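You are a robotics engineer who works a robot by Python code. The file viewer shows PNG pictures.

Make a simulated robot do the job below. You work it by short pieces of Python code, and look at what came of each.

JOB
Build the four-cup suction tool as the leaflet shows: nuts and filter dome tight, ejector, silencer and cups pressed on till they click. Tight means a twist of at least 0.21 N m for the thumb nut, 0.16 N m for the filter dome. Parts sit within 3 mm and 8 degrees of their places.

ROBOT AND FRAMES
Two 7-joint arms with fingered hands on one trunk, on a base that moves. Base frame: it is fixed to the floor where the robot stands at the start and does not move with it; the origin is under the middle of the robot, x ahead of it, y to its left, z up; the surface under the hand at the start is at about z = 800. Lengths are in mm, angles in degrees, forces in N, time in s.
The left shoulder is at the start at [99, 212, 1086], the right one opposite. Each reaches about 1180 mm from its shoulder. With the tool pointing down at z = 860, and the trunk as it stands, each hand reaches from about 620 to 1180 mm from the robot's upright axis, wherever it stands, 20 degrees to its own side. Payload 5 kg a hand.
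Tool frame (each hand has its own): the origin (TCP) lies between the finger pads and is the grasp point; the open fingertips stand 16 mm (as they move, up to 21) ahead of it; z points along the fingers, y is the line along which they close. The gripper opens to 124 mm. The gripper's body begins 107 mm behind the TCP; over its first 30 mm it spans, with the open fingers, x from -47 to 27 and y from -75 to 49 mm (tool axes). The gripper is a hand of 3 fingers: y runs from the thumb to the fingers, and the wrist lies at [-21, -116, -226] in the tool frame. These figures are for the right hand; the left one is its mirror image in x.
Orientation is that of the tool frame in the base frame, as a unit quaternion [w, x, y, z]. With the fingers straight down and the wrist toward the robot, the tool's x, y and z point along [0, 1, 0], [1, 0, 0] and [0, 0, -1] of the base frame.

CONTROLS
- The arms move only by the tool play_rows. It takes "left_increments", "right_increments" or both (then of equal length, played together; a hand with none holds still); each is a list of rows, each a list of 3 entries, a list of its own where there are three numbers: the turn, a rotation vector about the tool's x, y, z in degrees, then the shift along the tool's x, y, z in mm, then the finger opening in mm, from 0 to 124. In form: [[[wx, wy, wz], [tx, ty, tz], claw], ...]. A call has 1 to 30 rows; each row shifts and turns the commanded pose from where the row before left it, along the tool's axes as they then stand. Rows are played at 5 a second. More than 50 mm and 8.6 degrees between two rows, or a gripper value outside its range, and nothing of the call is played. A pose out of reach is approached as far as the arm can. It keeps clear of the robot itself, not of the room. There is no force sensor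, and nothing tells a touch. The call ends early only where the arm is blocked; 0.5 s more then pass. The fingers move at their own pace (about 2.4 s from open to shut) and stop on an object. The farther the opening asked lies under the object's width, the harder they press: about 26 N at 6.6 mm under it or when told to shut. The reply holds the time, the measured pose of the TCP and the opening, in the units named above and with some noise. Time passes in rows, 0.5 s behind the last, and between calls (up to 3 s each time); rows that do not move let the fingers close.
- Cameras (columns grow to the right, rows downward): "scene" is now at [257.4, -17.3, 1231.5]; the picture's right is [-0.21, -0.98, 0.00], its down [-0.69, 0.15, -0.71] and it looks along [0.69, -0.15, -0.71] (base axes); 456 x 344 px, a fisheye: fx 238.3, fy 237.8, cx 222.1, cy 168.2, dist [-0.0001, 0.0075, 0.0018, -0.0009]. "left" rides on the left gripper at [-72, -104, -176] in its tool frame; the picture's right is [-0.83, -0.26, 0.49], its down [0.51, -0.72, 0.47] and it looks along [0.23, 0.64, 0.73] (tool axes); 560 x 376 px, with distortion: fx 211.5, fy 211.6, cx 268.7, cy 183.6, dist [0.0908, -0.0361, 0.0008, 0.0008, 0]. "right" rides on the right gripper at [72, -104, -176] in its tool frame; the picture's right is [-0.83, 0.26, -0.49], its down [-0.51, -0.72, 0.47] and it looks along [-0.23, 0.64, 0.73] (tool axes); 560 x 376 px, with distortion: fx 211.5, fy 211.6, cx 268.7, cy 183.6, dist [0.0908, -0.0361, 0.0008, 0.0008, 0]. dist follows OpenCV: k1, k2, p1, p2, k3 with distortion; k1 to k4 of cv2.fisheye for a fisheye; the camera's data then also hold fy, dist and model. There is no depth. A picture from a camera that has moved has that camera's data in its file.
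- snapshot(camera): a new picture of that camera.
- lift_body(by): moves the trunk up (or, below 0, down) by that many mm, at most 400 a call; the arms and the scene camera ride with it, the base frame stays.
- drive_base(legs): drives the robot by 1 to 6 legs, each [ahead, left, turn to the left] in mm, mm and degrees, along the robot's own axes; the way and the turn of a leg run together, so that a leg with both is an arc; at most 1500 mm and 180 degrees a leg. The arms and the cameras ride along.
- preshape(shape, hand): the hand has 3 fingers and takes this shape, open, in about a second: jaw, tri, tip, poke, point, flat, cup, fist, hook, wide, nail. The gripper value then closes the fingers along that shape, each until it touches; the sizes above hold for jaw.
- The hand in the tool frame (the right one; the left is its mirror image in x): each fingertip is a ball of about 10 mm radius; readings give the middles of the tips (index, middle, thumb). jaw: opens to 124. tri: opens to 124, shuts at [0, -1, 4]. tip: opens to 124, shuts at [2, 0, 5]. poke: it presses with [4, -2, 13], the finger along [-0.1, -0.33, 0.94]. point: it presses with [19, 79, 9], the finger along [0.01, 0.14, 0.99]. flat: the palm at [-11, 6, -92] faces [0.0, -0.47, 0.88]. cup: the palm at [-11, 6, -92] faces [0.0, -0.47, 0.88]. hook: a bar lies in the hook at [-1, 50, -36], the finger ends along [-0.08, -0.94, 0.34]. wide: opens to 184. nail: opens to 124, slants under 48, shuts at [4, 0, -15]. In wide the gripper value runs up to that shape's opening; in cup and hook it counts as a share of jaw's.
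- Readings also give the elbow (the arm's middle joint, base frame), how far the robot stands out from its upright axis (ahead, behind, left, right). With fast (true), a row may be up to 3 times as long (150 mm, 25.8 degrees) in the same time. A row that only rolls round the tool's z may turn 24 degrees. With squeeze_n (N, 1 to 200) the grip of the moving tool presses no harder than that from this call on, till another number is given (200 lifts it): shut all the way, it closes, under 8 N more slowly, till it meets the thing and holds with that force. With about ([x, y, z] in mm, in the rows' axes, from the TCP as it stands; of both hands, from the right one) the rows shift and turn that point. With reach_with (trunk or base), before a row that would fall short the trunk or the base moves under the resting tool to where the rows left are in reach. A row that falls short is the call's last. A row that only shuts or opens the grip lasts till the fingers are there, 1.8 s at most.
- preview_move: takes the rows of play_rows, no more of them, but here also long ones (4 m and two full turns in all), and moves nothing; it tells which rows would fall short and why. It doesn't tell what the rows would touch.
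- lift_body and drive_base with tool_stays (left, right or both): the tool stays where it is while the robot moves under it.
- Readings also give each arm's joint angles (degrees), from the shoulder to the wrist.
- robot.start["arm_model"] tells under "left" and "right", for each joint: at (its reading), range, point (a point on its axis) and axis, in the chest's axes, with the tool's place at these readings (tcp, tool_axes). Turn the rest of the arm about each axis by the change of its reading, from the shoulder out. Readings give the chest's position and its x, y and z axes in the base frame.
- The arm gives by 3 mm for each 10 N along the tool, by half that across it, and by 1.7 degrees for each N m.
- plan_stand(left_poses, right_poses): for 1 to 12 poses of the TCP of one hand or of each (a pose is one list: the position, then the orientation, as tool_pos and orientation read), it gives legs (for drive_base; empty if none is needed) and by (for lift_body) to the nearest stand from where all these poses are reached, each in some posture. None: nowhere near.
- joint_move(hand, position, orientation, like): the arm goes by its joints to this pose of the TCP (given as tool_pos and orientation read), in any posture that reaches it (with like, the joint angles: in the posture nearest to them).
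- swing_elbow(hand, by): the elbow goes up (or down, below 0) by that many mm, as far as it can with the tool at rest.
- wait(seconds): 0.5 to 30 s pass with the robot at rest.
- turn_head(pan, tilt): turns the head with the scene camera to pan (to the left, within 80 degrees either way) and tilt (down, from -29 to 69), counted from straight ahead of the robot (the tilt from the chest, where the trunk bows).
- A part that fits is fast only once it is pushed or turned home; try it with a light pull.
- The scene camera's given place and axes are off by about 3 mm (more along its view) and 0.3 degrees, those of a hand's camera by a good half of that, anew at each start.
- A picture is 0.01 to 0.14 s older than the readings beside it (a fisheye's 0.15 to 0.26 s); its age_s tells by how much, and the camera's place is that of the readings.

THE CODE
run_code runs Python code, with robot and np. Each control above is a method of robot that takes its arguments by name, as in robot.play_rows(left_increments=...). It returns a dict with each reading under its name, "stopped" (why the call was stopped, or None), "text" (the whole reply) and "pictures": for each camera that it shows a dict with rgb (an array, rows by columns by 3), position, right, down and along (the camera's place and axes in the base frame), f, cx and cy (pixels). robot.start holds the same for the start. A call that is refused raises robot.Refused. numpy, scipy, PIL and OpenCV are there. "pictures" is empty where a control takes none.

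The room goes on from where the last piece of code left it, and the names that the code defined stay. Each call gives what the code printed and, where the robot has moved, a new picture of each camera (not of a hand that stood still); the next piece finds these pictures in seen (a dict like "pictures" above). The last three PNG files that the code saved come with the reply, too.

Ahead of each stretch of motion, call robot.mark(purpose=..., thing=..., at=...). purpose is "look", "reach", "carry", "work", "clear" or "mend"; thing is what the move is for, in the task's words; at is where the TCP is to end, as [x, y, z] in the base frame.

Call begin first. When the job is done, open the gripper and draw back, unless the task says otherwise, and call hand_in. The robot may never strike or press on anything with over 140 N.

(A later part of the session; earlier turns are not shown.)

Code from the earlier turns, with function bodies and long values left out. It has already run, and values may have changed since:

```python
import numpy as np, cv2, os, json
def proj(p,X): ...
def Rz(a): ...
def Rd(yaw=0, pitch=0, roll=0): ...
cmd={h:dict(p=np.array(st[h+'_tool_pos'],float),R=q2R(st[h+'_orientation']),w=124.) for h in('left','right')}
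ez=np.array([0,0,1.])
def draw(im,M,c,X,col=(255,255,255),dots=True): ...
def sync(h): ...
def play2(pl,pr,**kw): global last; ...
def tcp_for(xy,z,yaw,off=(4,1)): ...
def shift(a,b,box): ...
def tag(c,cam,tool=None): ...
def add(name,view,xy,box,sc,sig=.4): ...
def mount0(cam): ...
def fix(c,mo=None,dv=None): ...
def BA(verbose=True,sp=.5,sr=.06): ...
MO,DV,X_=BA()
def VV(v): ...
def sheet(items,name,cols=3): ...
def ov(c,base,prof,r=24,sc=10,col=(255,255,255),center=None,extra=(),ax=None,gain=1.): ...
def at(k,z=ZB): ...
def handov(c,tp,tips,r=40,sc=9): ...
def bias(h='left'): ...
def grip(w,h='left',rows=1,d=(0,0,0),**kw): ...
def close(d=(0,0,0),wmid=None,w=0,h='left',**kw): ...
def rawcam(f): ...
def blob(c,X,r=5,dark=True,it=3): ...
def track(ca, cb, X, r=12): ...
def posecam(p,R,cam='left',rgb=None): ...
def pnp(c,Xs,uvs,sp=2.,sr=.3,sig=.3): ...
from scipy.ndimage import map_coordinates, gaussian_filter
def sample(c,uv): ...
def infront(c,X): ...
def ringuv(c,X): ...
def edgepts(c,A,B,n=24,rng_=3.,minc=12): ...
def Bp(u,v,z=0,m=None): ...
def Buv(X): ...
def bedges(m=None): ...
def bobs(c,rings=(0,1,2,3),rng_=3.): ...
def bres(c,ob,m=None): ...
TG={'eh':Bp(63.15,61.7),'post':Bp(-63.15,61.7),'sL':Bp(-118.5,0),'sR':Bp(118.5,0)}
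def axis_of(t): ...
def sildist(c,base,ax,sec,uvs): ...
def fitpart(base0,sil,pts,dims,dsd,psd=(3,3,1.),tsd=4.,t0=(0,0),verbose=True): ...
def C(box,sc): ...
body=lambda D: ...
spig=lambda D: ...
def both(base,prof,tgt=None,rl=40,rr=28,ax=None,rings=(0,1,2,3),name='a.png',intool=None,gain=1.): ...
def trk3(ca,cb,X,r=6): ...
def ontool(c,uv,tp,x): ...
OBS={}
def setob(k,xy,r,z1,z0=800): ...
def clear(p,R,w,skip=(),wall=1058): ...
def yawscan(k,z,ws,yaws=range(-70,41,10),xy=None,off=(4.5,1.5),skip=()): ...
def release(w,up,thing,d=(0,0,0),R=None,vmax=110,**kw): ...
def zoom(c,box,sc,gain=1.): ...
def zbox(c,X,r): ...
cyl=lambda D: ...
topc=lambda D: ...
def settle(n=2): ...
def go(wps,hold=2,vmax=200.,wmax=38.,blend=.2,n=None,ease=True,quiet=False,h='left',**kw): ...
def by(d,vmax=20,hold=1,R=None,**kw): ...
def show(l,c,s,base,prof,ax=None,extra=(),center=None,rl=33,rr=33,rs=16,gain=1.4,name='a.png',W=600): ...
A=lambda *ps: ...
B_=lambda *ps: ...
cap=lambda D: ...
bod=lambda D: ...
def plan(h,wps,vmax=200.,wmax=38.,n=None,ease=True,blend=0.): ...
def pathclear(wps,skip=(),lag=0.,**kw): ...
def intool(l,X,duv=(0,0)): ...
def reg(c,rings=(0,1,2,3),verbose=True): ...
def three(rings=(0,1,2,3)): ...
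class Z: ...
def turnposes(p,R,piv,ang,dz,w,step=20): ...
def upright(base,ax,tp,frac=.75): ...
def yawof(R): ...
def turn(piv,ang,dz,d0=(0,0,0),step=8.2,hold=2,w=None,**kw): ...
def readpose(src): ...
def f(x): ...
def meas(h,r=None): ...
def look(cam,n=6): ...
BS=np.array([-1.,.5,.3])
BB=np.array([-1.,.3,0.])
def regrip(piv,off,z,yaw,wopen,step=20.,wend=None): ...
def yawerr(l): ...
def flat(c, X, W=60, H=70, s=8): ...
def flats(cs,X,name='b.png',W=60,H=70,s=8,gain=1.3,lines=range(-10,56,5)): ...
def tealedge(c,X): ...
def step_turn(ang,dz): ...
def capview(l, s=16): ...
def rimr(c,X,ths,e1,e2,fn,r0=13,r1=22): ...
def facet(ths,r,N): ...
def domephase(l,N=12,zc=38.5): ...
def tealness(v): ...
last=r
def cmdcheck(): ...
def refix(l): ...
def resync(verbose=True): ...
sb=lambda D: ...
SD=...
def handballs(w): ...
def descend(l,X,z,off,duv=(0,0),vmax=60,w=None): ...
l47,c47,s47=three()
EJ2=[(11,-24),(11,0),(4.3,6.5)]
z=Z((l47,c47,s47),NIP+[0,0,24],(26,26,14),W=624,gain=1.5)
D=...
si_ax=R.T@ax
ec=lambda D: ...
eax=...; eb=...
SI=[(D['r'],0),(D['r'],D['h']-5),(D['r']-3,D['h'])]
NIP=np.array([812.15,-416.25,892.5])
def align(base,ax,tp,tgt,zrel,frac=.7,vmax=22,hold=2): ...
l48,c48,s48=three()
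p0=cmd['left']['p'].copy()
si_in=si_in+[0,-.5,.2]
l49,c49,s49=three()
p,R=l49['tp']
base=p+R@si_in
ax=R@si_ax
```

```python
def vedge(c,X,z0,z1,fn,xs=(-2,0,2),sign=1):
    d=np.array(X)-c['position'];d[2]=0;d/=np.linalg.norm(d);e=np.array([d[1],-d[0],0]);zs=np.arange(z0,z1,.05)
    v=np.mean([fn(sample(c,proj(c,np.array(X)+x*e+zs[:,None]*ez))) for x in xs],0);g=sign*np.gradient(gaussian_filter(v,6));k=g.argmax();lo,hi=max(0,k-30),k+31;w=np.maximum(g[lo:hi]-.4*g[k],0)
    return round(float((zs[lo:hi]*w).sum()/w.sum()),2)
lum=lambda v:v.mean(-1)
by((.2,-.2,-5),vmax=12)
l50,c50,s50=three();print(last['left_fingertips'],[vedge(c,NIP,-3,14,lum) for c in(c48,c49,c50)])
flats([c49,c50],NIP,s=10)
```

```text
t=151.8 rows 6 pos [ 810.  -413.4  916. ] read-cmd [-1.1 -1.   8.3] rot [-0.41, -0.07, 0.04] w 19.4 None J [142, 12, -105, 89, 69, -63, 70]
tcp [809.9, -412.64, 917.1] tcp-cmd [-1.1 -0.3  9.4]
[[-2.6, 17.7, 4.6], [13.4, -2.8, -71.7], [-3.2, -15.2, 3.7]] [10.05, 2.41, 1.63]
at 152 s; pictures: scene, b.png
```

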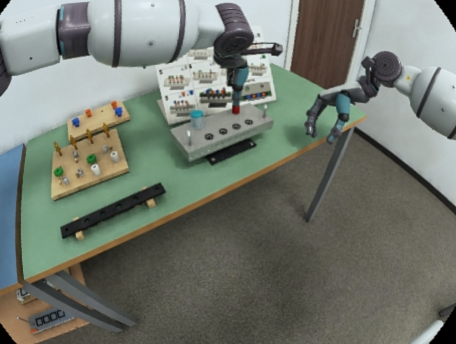

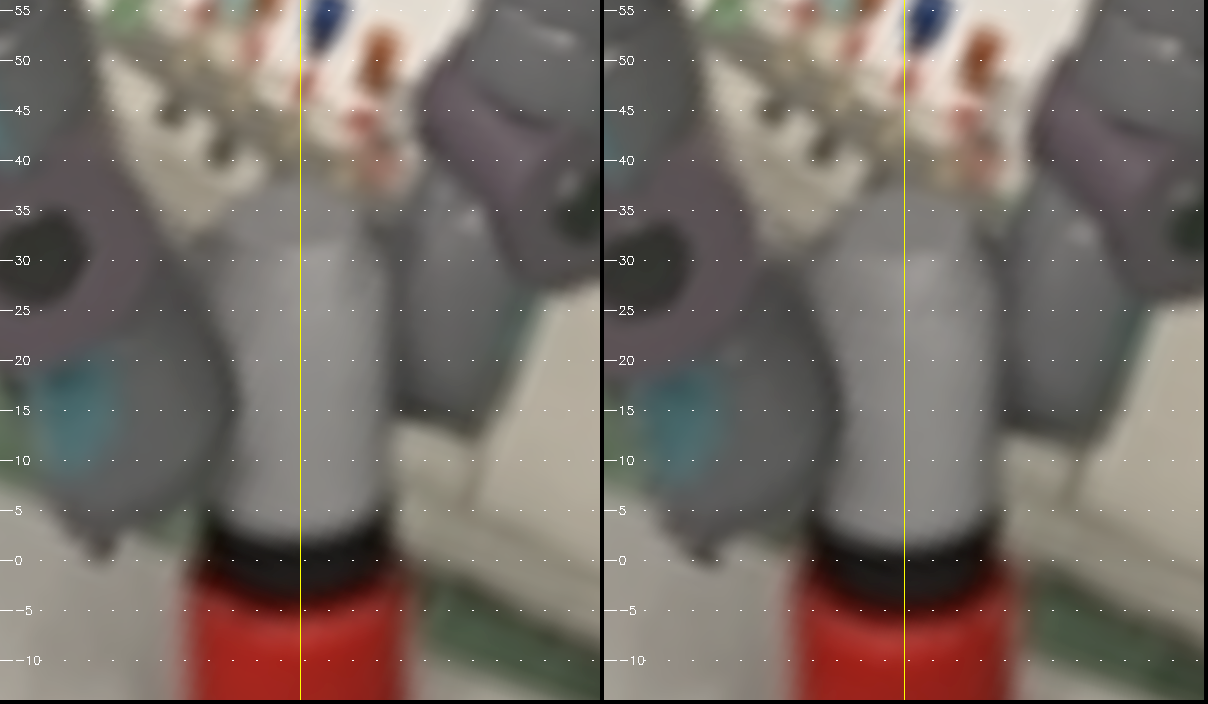

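```python
robot.mark(purpose='work',thing='silencer (light pull to check the click)',at=[811,-412,918])
go([([811.0,-412.0,920.3],None)],vmax=25,hold=1)
l51,c51,s51=three();print([vedge(c,NIP,-3,14,lum) for c in(c49,c50,c51)])
flats([c50,c51],NIP,s=10)
```

```text
t=153.5 rows 6 pos [ 811.8 -412.3  921.4] read-cmd [ 0.8 -0.3  1.1] rot [-0.14, 0.14, 0.05] w 19.2 None J [143, 12, -104, 89, 70, -63, 70]
tcp [811.51, -412.89, 921.7] tcp-cmd [ 0.5 -0.9  1.4]
[2.41, 1.63, 6.6]
at 153 s; pictures: scene, left, b.png
```

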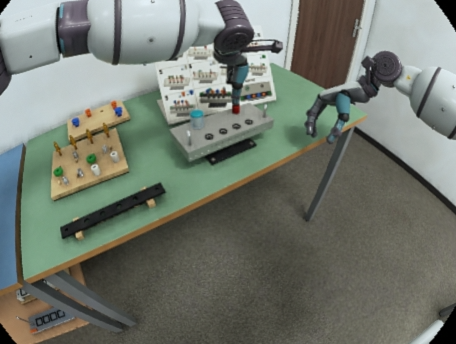

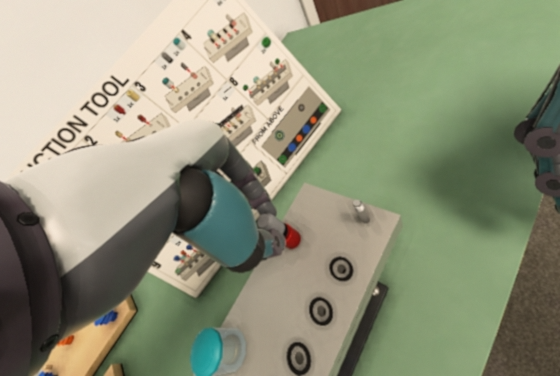

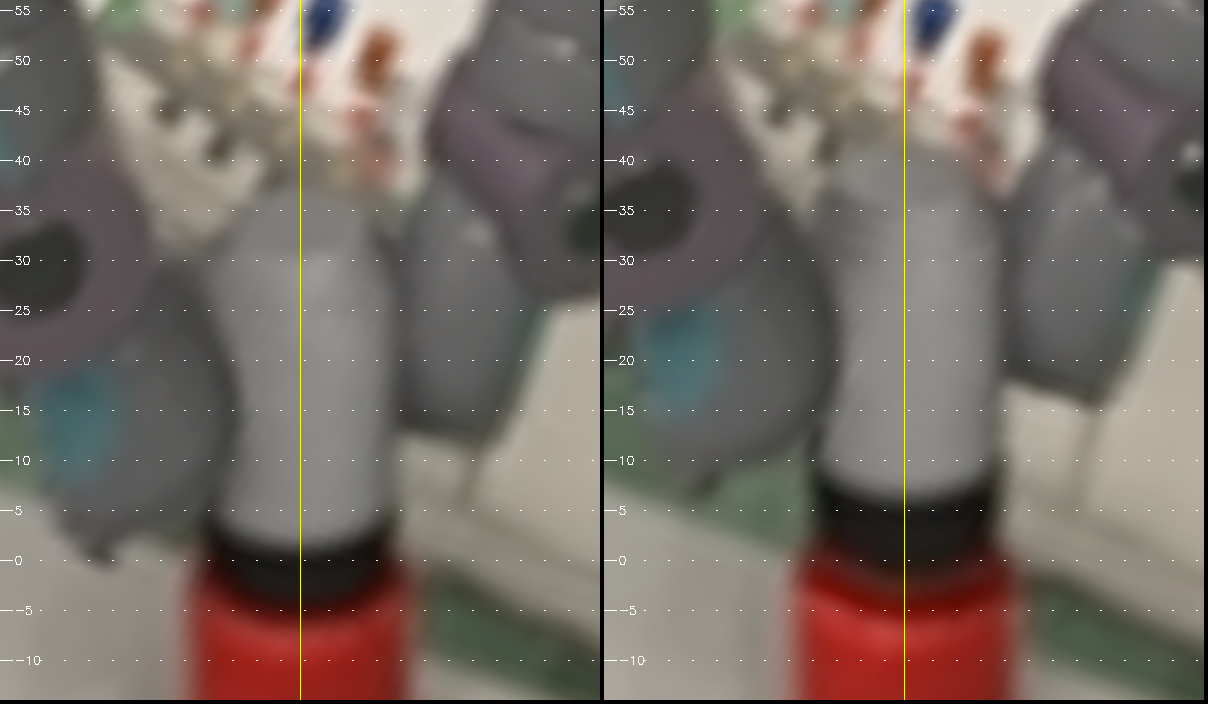

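```python
robot.mark(purpose='work',thing='silencer (lift clear and press home again)',at=[811,-412,917])
by((0,.5,4),vmax=15,hold=2)
l52,c52,s52=three();p,R=l52['tp'];base=p+R@si_in;ax=R@si_ax;print(base-NIP,last['left_fingertips'])
show(l52,c52,s52,base,SI,ax,[(NIP,EJ2,(0,255,0))],NIP+[0,0,20],rl=28,rr=26,rs=16,W=640)
z=Z((l52,c52,s52),NIP+[0,0,20],(26,26,14),W=624,gain=1.5)
```

```text
t=154.6 rows 5 pos [ 811.9 -412.   925.4] read-cmd [ 0.9 -0.5  1.1] rot [-0.14, 0.14, 0.05] w 19.1 None J [143, 12, -104, 89, 70, -63, 69]
tcp [811.19, -411.05, 925.2] tcp-cmd [0.2 0.4 0.9]
[-0.2  0.5  8.3] [[-3.7, 17.5, 3.9], [13.4, -2.8, -71.7], [-0.5, -16.6, 2.9]]
at 155 s; pictures: scene, left, a.png, b.png
```

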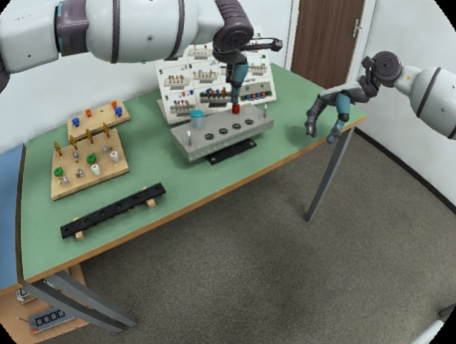

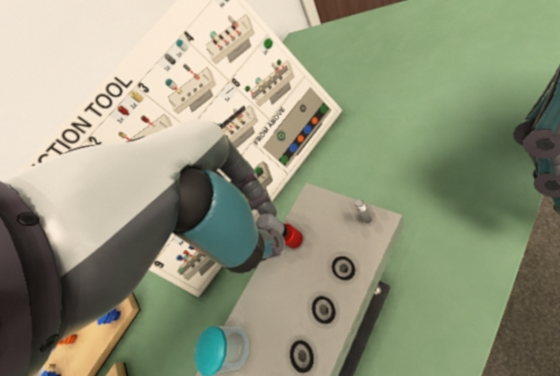

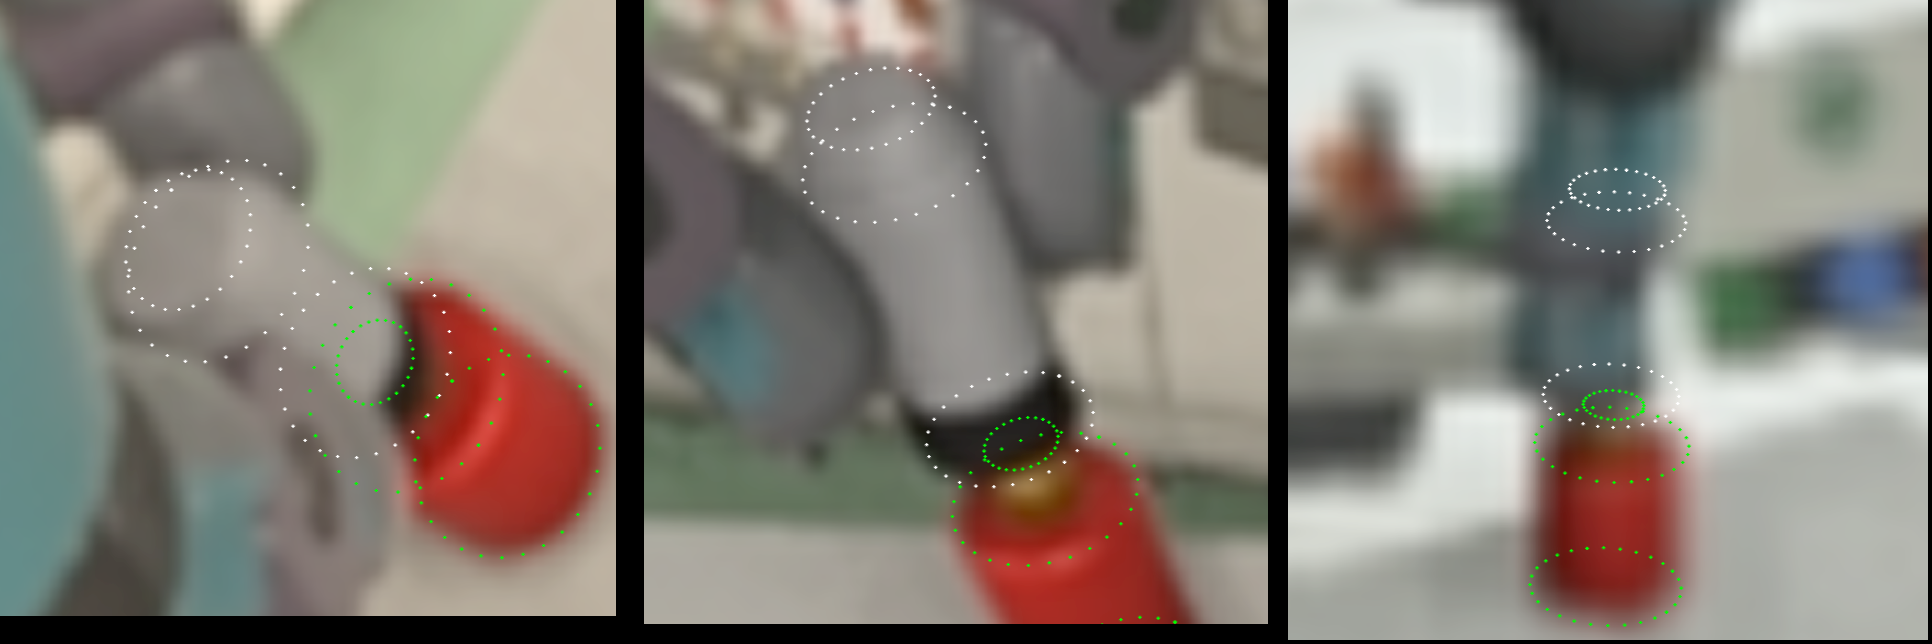

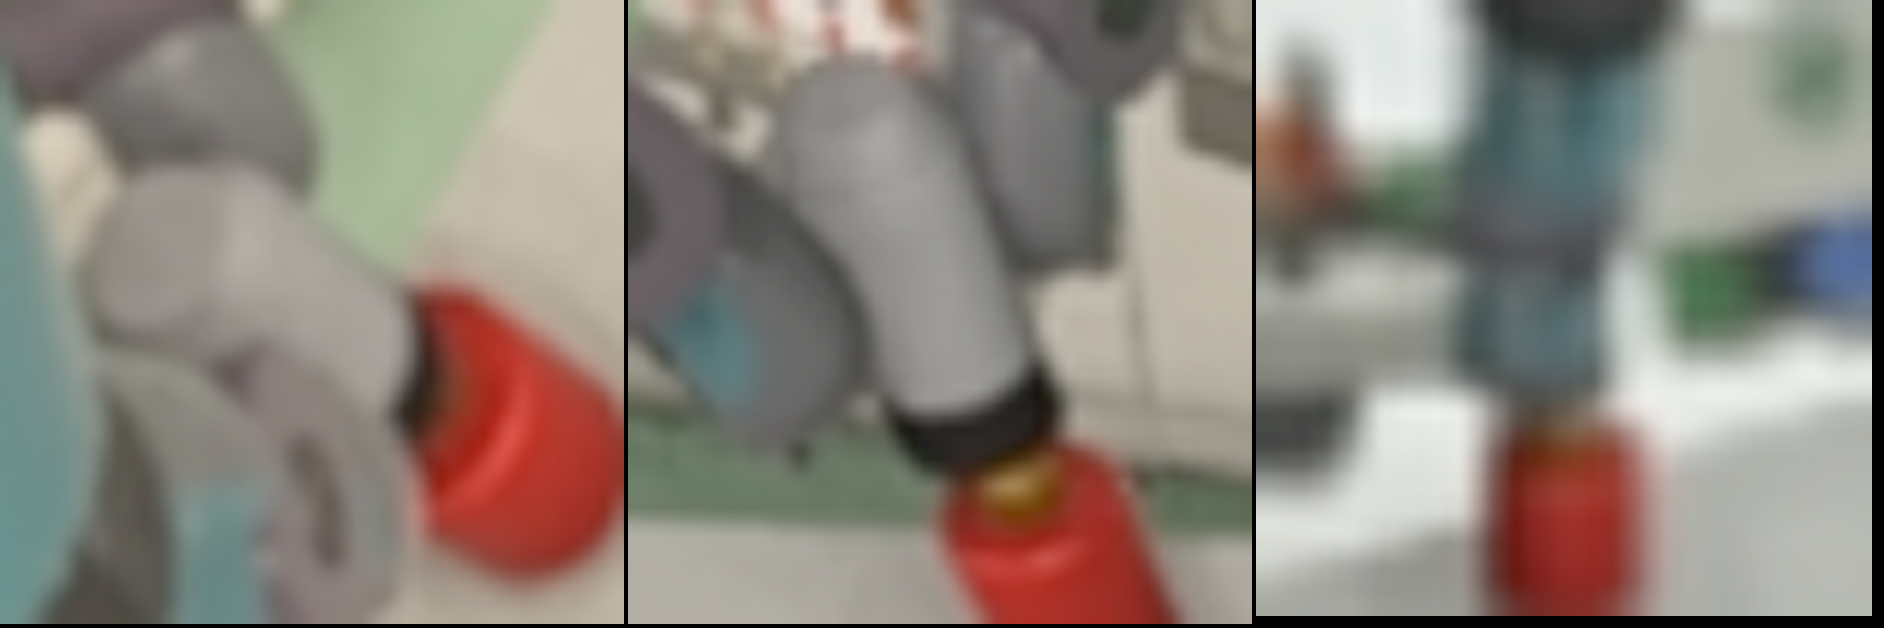

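```python
p,R=l52['tp']
base,ax,D=fitpart(p+R@(si_in+[2,0,-.5]),[(l52,sb,z.L((85,270),(115,195),(170,168),(250,170),(300,200),(380,268),(425,310),(440,370),(425,425))),
 (c52,sb,z.R((783,110),(805,70),(850,55),(900,68),(945,105),(1020,300),(1060,405),(1040,440),(960,478),(920,470),(888,415),(875,370))),
 ],[],dict(r=9.6,h=32.8),dict(r=.2,h=.5),psd=(3,3,1.),tsd=5)
si_in=R.T@(base-p);si_ax=R.T@ax;print('in tool',si_in,np.round(si_ax,3).tolist(),'rel',base-NIP)
show(l52,c52,s52,base,SI,ax,[(NIP,EJ2,(0,255,0))],NIP+[0,0,20],rl=28,rr=26,rs=16,W=640)
```

```text
base [812.56, -413.48, 901.03] tilt [ 1.9 -0.1] sd [0.47, 0.39, 0.4, 1.37, 1.03] {'r': 9.5, 'h': 32.8} res [ 0.3  0.1 -0.1 -0.1  0.5  0.2 -0.1 -0.2 -0.  -0.2  0.  -0.  -0.2  0.1 -0.4 -0.2 -0.3  0.4  0.4 -0.1 -0.7]
in tool [-2.4  1.4 24.2] [0.022, 0.057, -0.998] rel [0.4 2.8 8.5]
at 155 s; pictures: a.png
```

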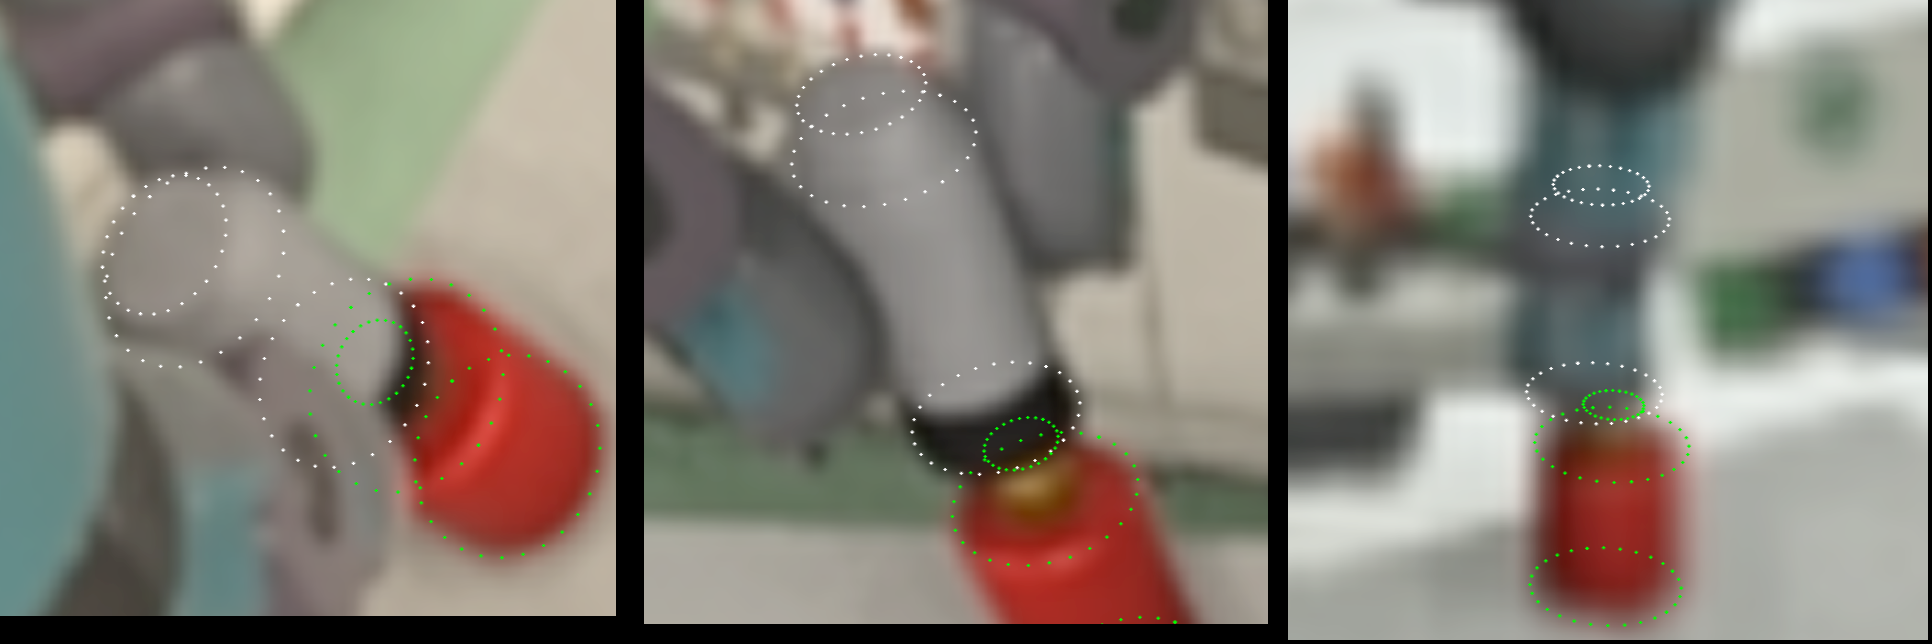

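```python
p1,R1=upright(base,ax,l52['tp'],.6);p1=p1+[-.4,-2.8,0]
go([(p1+[0,0,-.5],R1,None,8),(p1+[0,0,-21],None,None,16)],blend=.05,hold=1)
l53,c53,s53=three();print(last['left_fingertips'],[vedge(c,NIP,-3,14,lum) for c in(c49,c50,c53)])
flats([c50,c53],NIP,s=10)
```

```text
t=157.2 rows 12 pos [ 809.6 -414.7  916.3] read-cmd [-0.5 -0.4 13.1] rot [-0.29, -0.32, 0.03] w 19.1 None J [143, 12, -105, 90, 68, -62, 72]
tcp [809.28, -415.14, 916.35] tcp-cmd [-0.8 -0.9 13.1]
[[-1.2, 18.0, 4.1], [13.4, -2.8, -71.7], [1.3, -14.9, 1.6]] [2.41, 1.63, 1.19]
at 157 s; pictures: scene, left, b.png
```

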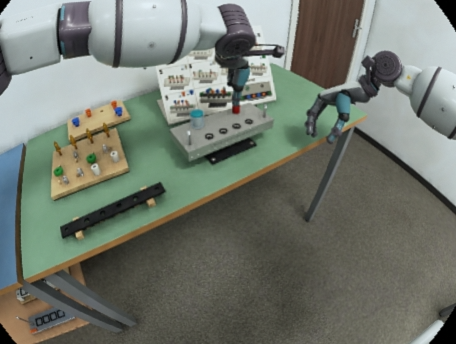

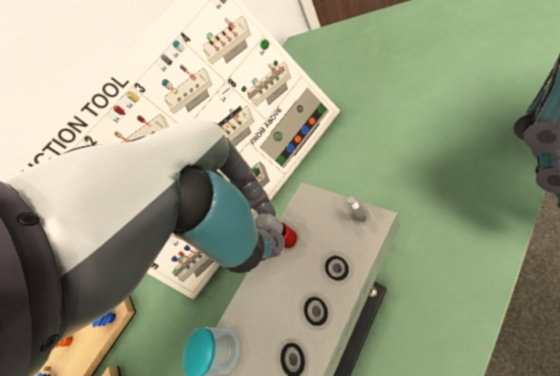

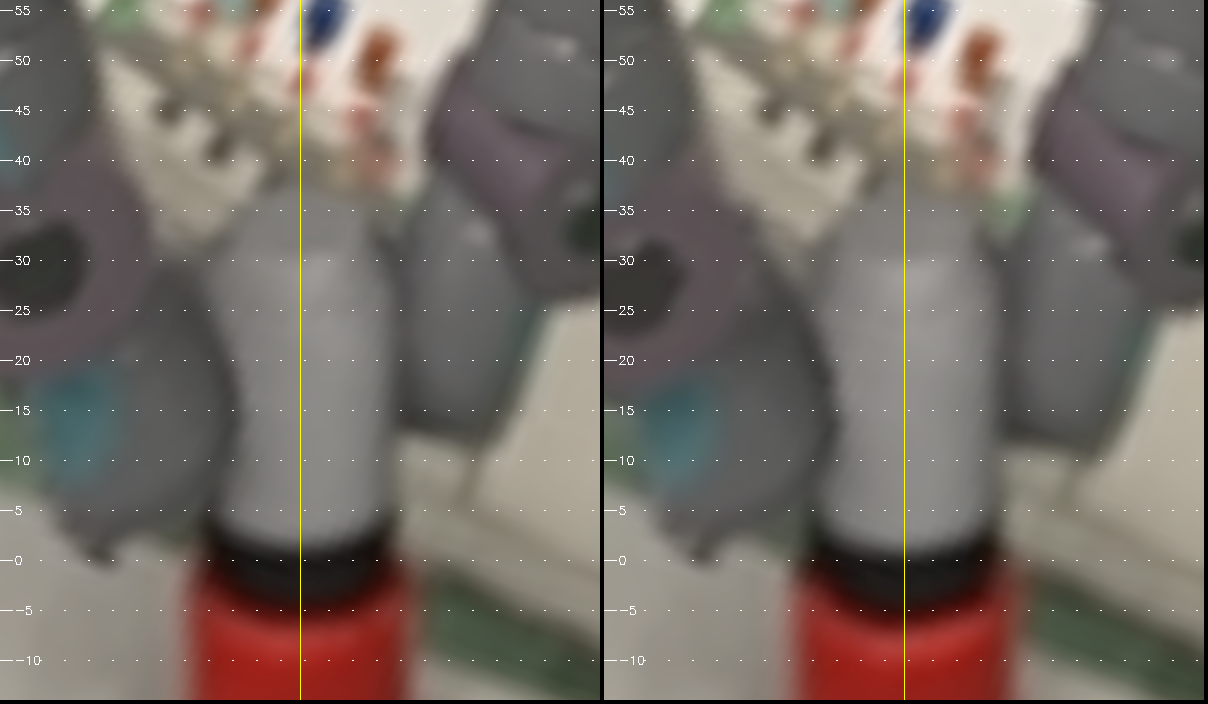

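```python
robot.mark(purpose='work',thing='silencer (light pull to check the click)',at=[810,-415,917])
go([([809.8,-414.8,917.8],None)],vmax=22,hold=1)
l54,c54,s54=three();print(last['left_fingertips'],[vedge(c,NIP,-3,14,lum) for c in(c49,c50,c53,c54)])
flats([c53,c54],NIP,s=10)
```

```text
t=158.8 rows 7 pos [ 809.8 -415.5  917.7] read-cmd [-0.  -0.7 -0.1] rot [0.01, 0.05, -0.12] w 17.5 None J [144, 12, -105, 90, 69, -62, 71]
tcp [809.7, -414.94, 917.67] tcp-cmd [-0.1 -0.1 -0.1]
[[-1.2, 18.0, 4.1], [13.4, -2.8, -71.7], [1.0, -15.3, 2.9]] [2.41, 1.63, 1.19, 1.5]
at 159 s; pictures: scene, b.png
```

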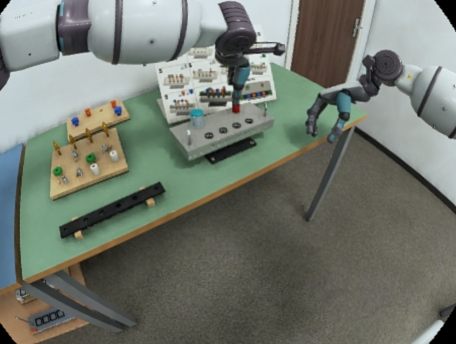

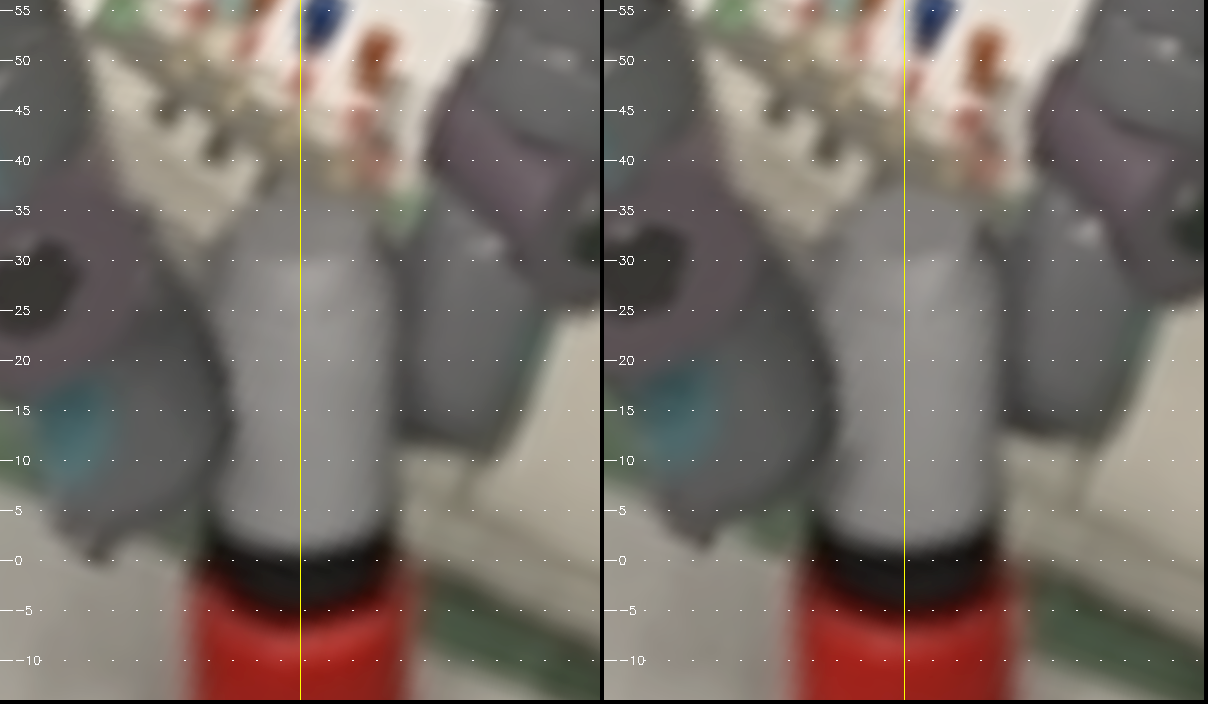

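```python
by((0,0,1.0),vmax=6,hold=1)
l55,c55,s55=three();print([vedge(c,NIP,-3,14,lum) for c in(c53,c54,c55)])
```

```text
t=159.5 rows 3 pos [ 809.9 -415.3  917.8] read-cmd [ 0.1 -0.5 -1. ] rot [0.01, 0.05, -0.12] w 17.5 None J [144, 12, -105, 90, 69, -62, 71]
tcp [809.75, -414.73, 917.73] tcp-cmd [-0.   0.1 -1.1]
[1.19, 1.5, 1.53]
at 160 s; pictures: scene
```

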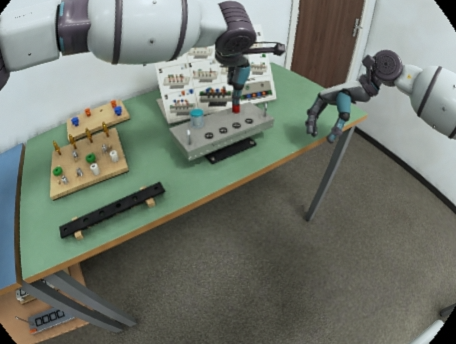

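```python
release(34,32,'silencer',d=(0,0,-1.8));resync(False)
c56=reg(look('right',12),verbose=False);print(vedge(c56,NIP,-3,14,lum))
setob('ejB',NIP,11,925.5)
for k in('sp_a','sp_b','sp_c','sp_d'): yawscan(k,838,(14,28),range(-60,41,10),off=(-2,0))
for i in(1,4): yawscan('h',888.5,(14,26),range(-60,41,10),xy=TG['h%d'%i],off=(-2,0))
```

```text
released t 162.0 [ 809.8 -414.4  950.1] 35.6 None
1.45
sp_a [(-60, 11.7, 'pl3'), (-50, 3.2, 'pl3'), (-40, -2.6, 'pl3'), (-30, -2.7, 'pl3'), (-20, -0.8, 'pl2'), (-10, -1.0, 'pl2'), (0, -8.0, 'pl2'), (10, -12.5, 'pl2'), (20, -12.5, 'pl2'), (30, -8.8, 'pl2'), (40, -2.7, 'pg_a')]
sp_b [(-60, -5.0, 'pg_b'), (-50, -5.0, 'pg_b'), (-40, -5.0, 'pg_b'), (-30, -3.9, 'pg_b'), (-20, -2.0, 'pg_b'), (-10, 0.3, 'pg_b'), (0, -1.6, 'pl4'), (10, -0.4, 'pl4'), (20, 5.7, 'pl4'), (30, 9.0, 'spc2'), (40, 7.2, 'pl3')]
sp_c [(-60, -3.5, 'pg_c'), (-50, -3.5, 'pg_c'), (-40, -3.3, 'pg_c'), (-30, -2.8, 'pg_c'), (-20, -1.8, 'pg_c'), (-10, -0.4, 'pg_c'), (0, 1.2, 'pg_c'), (10, 3.0, 'pg_c'), (20, 4.7, 'pg_c'), (30, 6.2, 'pg_c'), (40, 4.5, 'pg_c')]
sp_d [(-60, -3.7, 'sp_c'), (-50, -1.5, 'sp_c'), (-40, 2.7, 'pg_c'), (-30, 5.3, 'pg_d'), (-20, 7.9, 'pg_d'), (-10, 10.4, 'pg_d'), (0, 10.2, 'nutL'), (10, 5.5, 'nutL'), (20, 1.6, 'nutL'), (30, -1.0, 'nutL'), (40, -2.0, 'nutL')]
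h [(-60, 4.5, 'sL'), (-50, 7.3, 'sL'), (-40, 11.9, 'sL'), (-30, 15.2, 'domeB'), (-20, 10.4, 'domeB'), (-10, 2.6, 'domeB'), (0, -4.6, 'domeB'), (10, -10.2, 'domeB'), (20, -11.2, 'domeB'), (30, -9.8, 'domeB'), (40, -4.0, 'domeB')]
h [(-60, -3.2, 'sR'), (-50, 4.2, 'sR'), (-40, 12.4, 'sR'), (-30, 9.6, 'ejB'), (-20, 5.1, 'ejB'), (-10, 2.4, 'ejB'), (0, -1.2, 'ejB'), (10, -9.8, 'ejB'), (20, -12.5, 'ejB'), (30, -10.3, 'ejB'), (40, -1.8, 'ejB')]
at 162 s; pictures: scene, left
```

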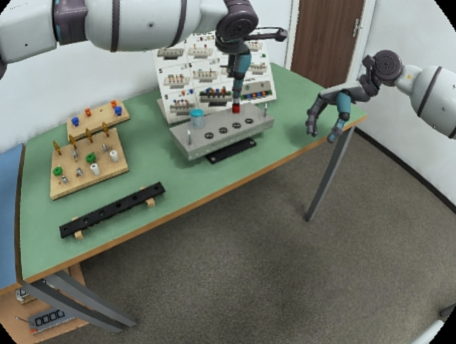

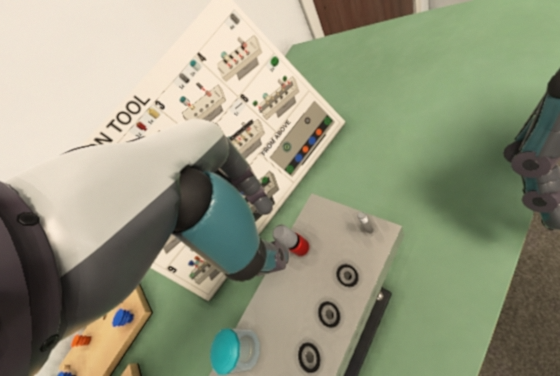

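```python
def fly_to_pick(k,yaw,zg,w,thing,off=(-2,0),zh=42,via=None,vmax=210,side=(0,0)):
    g=tcp_for(X_[k],zg,yaw,off)-BS;p0=cmd['left']['p'];y0=yawof(cmd['left']['R']);hv=g+[0,0,zh]+Rd(yaw)@np.array([side[0],side[1],0])
    mid=np.array([(p0[0]+hv[0])/2,-170,max(955,p0[2])]) if via is None else np.array(via)
    pre=hv+[0,0,30]+(mid-hv)*[.12,.12,0]
    wps=[(mid,Rd(y0+(yaw-y0)*.45),w),(pre,Rd(yaw),w),(hv,None,w,90)]
    pc=pathclear(wps,vmax=vmax,blend=.15);print('path clearance',pc);assert pc[0]>4
    robot.mark(purpose='reach',thing=thing,at=g.round().tolist())
    return go(wps,vmax=vmax,blend=.15,hold=1)
fly_to_pick('sp_b',30,838,28,'spring',side=(4,0))
l57=look('left',8);print(last['left_fingertips'])
SP=[(8,0),(8,20)]
sheet([ov(l57,at('sp_b',818),SP,r=30,sc=13,extra=[(X_['pg_b'],[(4,0)],(0,255,0))]),zoom(l57,(200,120,460,376),3)],'a.png',2)
```

```text
path clearance (13.6, 'ejB', [810.0, -405.0, 949.0])
t=165.1 rows 15 pos [776.9 -20.3 877.6] read-cmd [ 0.1  0.9 -2.1] rot [-0.06, -0.1, -0.0] w 27.8 None J [148, 46, -115, 110, 63, -79, 98]
[[-2.0, 23.6, 6.1], [13.9, -4.4, -57.3], [0.1, -25.4, 2.7]]
at 165 s; pictures: scene, left, a.png
```

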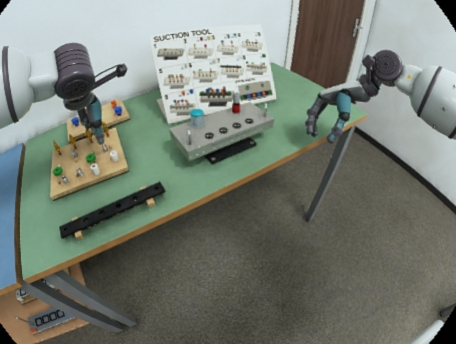

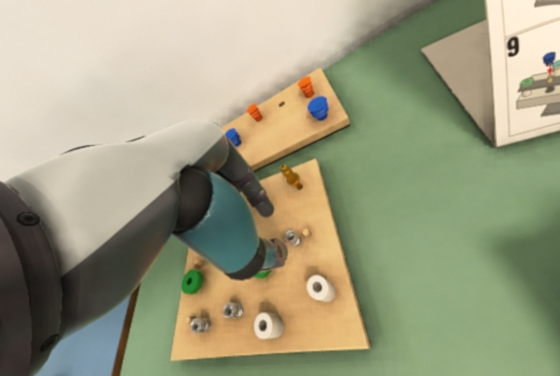

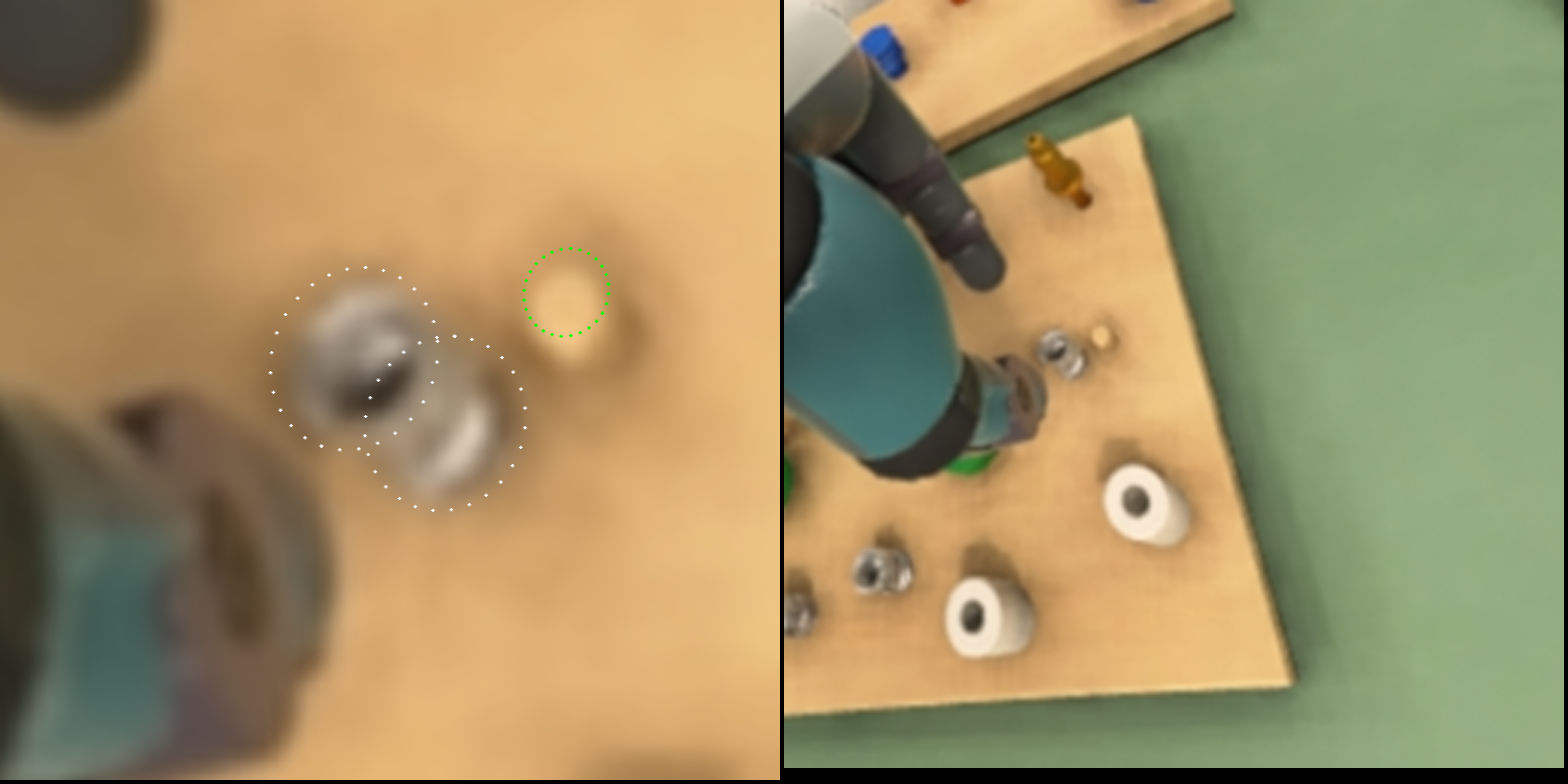

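```python
SP=[(6.5,0),(6.5,20)]
descend(l57,at('sp_b',836),837.5,(-1.3,0),(.3,.1),w=24)
l58=look('left');sheet([ov(l58,at('sp_b',818),SP,r=28,sc=12)],'a.png',1);print(intool(l58,at('sp_b',836)),last['left_fingertips'])
```

```text
part in tool [-7.  -0.4 42.1] shift [ 2.5 -5.1  0. ] -40.6
t=166.7 rows 7 pos [778.7 -25.8 838.8] read-cmd [-0.7  0.6 -0.2] rot [-0.06, -0.1, -0.0] w 25.3 None J [144, 44, -116, 110, 60, -77, 100]
[-1.1  0.6  3.2] [[-2.3, 22.3, 5.2], [11.9, -5.1, -56.3], [-0.1, -23.1, 4.5]]
at 167 s; pictures: scene, left, a.png
```

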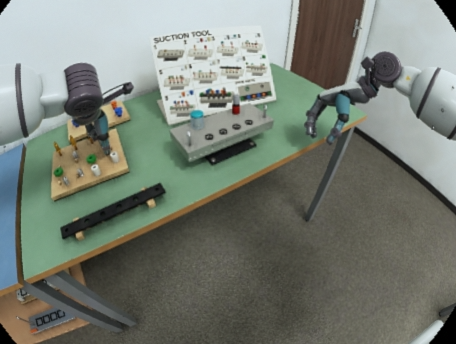

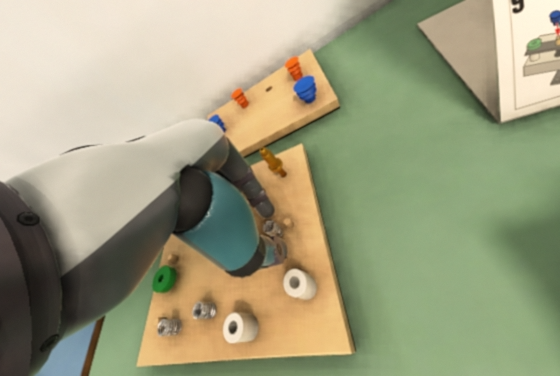

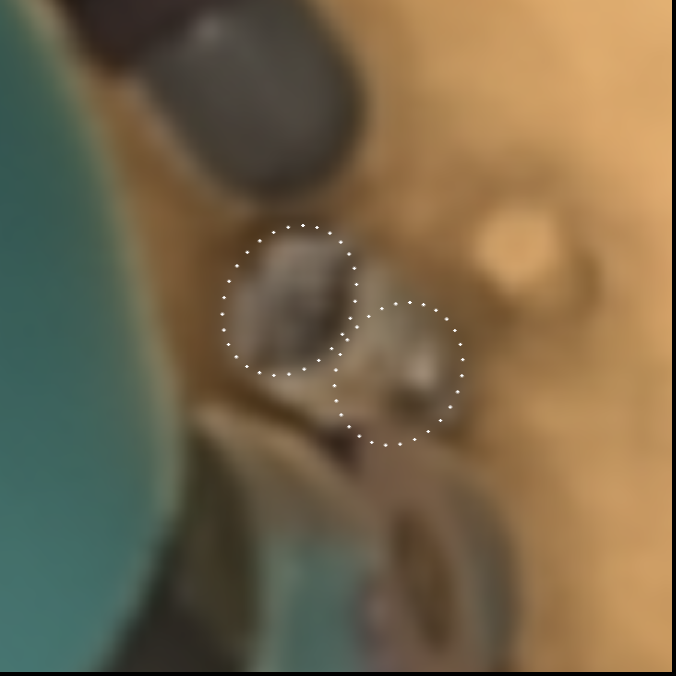

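```python
def carry_to(tgt,zrel,yaw,inhand,thing,lift=30,vmax=200,zt=962,final=None,hold=3,via=None,approach=(0,12,26)):
    p0=cmd['left']['p'].copy();y0=yawof(cmd['left']['R']);hv=tcp_for(tgt,tgt[2]+zrel+inhand[2],yaw,inhand[:2])-BB
    mid=np.array([(p0[0]+hv[0])/2,-170,zt]) if via is None else np.array(via)
    top=hv+approach;top[2]=max(top[2],zt-12)
    up=p0+[0,0,lift+34]+(mid-p0)*[.06,.06,0]
    wps=[(p0+[0,0,lift],None,None,90),(up,Rd(y0+(yaw-y0)*.05)),(mid,Rd(y0+(yaw-y0)*.6)),(top,Rd(yaw)),(hv+[0,0,16],None,None,120),(hv,None,None,60)]
    w=cmd['left']['w'];cmd['left']['w']=last['left_width'];pc=pathclear(wps,vmax=vmax,blend=.15);cmd['left']['w']=w;print('path clearance',pc);assert pc[0]>2
    robot.mark(purpose='carry',thing=thing,at=(hv-[0,0,zrel]).round().tolist())
    return go(wps,vmax=vmax,blend=.15,hold=hold)
close((0,0,-1.5),21,squeeze_n=7)
l59=look('left');zg=l59['tp'][0][2];del OBS['sp_b']
sp_in=np.array([-1.5,0,zg-818]);print(sp_in)
carry_to(TG['h1'],9,-28,sp_in,'spring')
l60,c60,s60=three();p,R=l60['tp'];base=p+R@sp_in;print(base-TG['h1'],last['left_fingertips'])
RING=[(7.7,1.5)]
show(l60,c60,s60,base,SP,None,[(TG['h1'],RING,(0,255,0))],TG['h1']+[0,0,14],rl=26,rr=22,rs=14,W=624,gain=1.5)
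```

```text
t=167.9 closed pos [776.9 -26.2 837. ] bias [-2.5  0.2 -0.5] w 8.0 tips [[-3.1, 14.2, 6.3], [12.1, -4.7, -59.2], [-0.3, -14.9, 3.6]] None
[-1.5  0.  20. ]
path clearance (6.8, 'pg_b', [779.0, -26.0, 842.0])
t=171.8 rows 19 pos [ 708.7 -319.3  899.9] read-cmd [-2.   0.7  2.4] rot [-0.18, 0.29, -0.15] w 6.9 None J [144, 28, -106, 111, 69, -57, 64]
tcp [709.59, -319.53, 898.77] tcp-cmd [-1.1  0.5  1.3]
[-0.1  0.1 10.3] [[-3.4, 13.7, 4.6], [12.6, -2.0, -71.2], [0.0, -14.8, 3.8]]
at 172 s; pictures: scene, left, a.png
```

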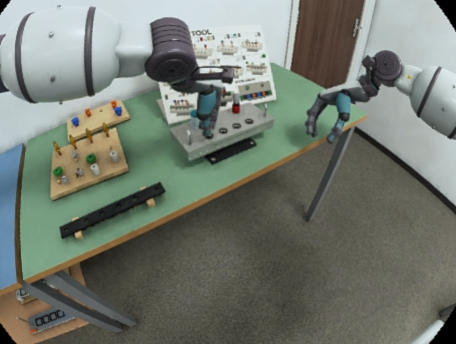

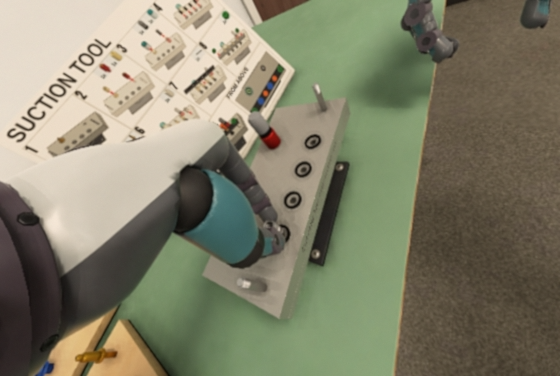

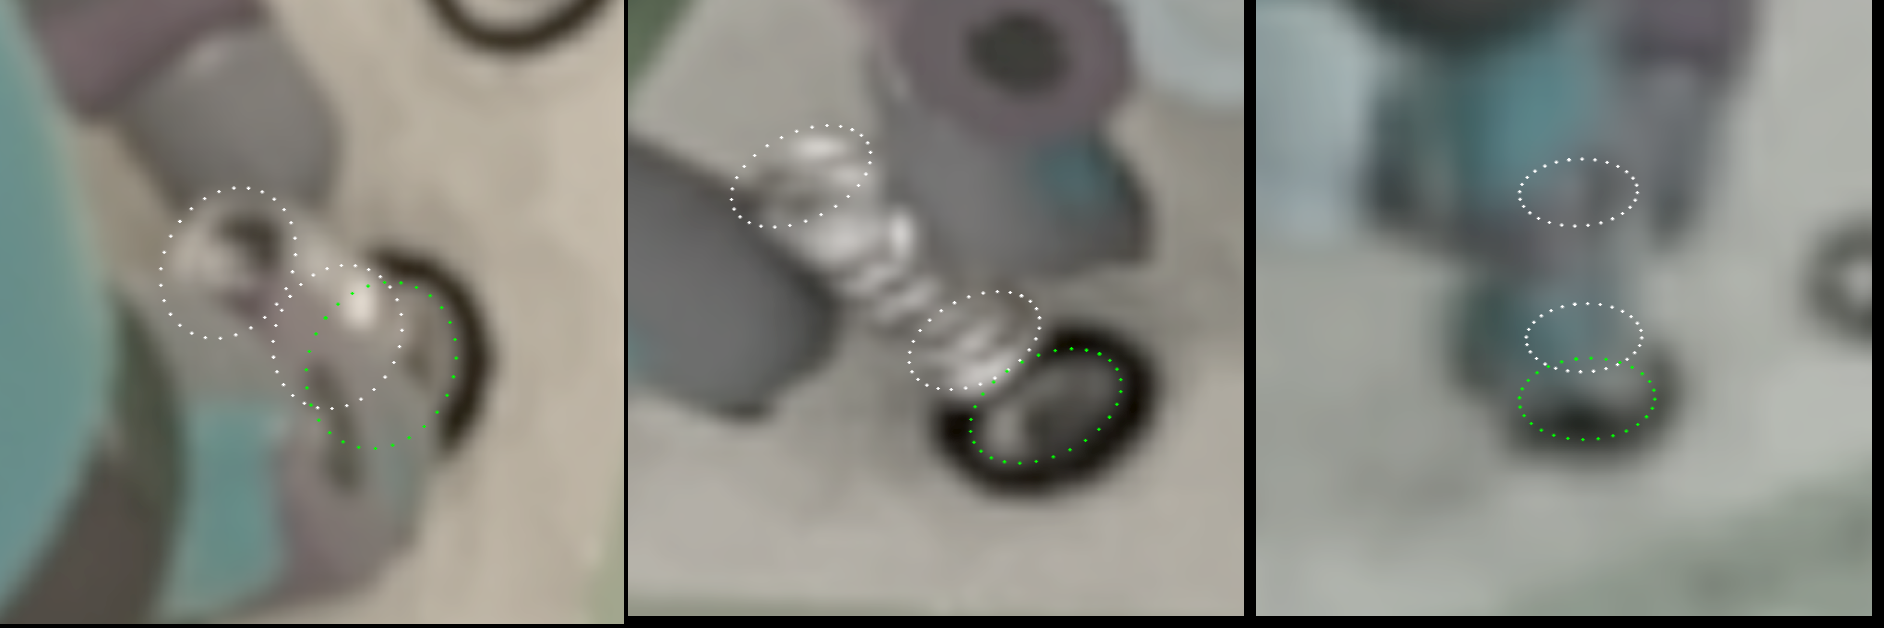

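```python
def lower(d,dz,vmax=25,hold=1,R=None):
    p0=cmd['left']['p'].copy();d=np.r_[d[:2],0.]
    return go([(p0+d+[0,0,-min(2.5,abs(dz)*.3)],R,None,14),(p0+d+[0,0,dz],None,None,vmax)],blend=.05,hold=hold)
lower([.4,.6],-10.6)
l61,c61,s61=three();p,R=l61['tp'];base=p+R@(sp_in+[-.7,0,0]);print(base-TG['h1'])
show(l61,c61,s61,base,SP,None,[(TG['h1'],RING,(0,255,0))],TG['h1']+[0,0,10],rl=26,rr=22,rs=14,W=624,gain=1.5)
```

```text
t=173.1 rows 6 pos [ 708.8 -320.3  890.2] read-cmd [-2.3 -0.9  3.3] rot [-0.22, 0.14, -0.15] w 8.3 None J [144, 28, -106, 111, 68, -57, 64]
tcp [709.46, -319.42, 890.05] tcp-cmd [-1.6 -0.   3.1]
[-0.6 -0.4  1.6]
at 173 s; pictures: scene, left, a.png
```

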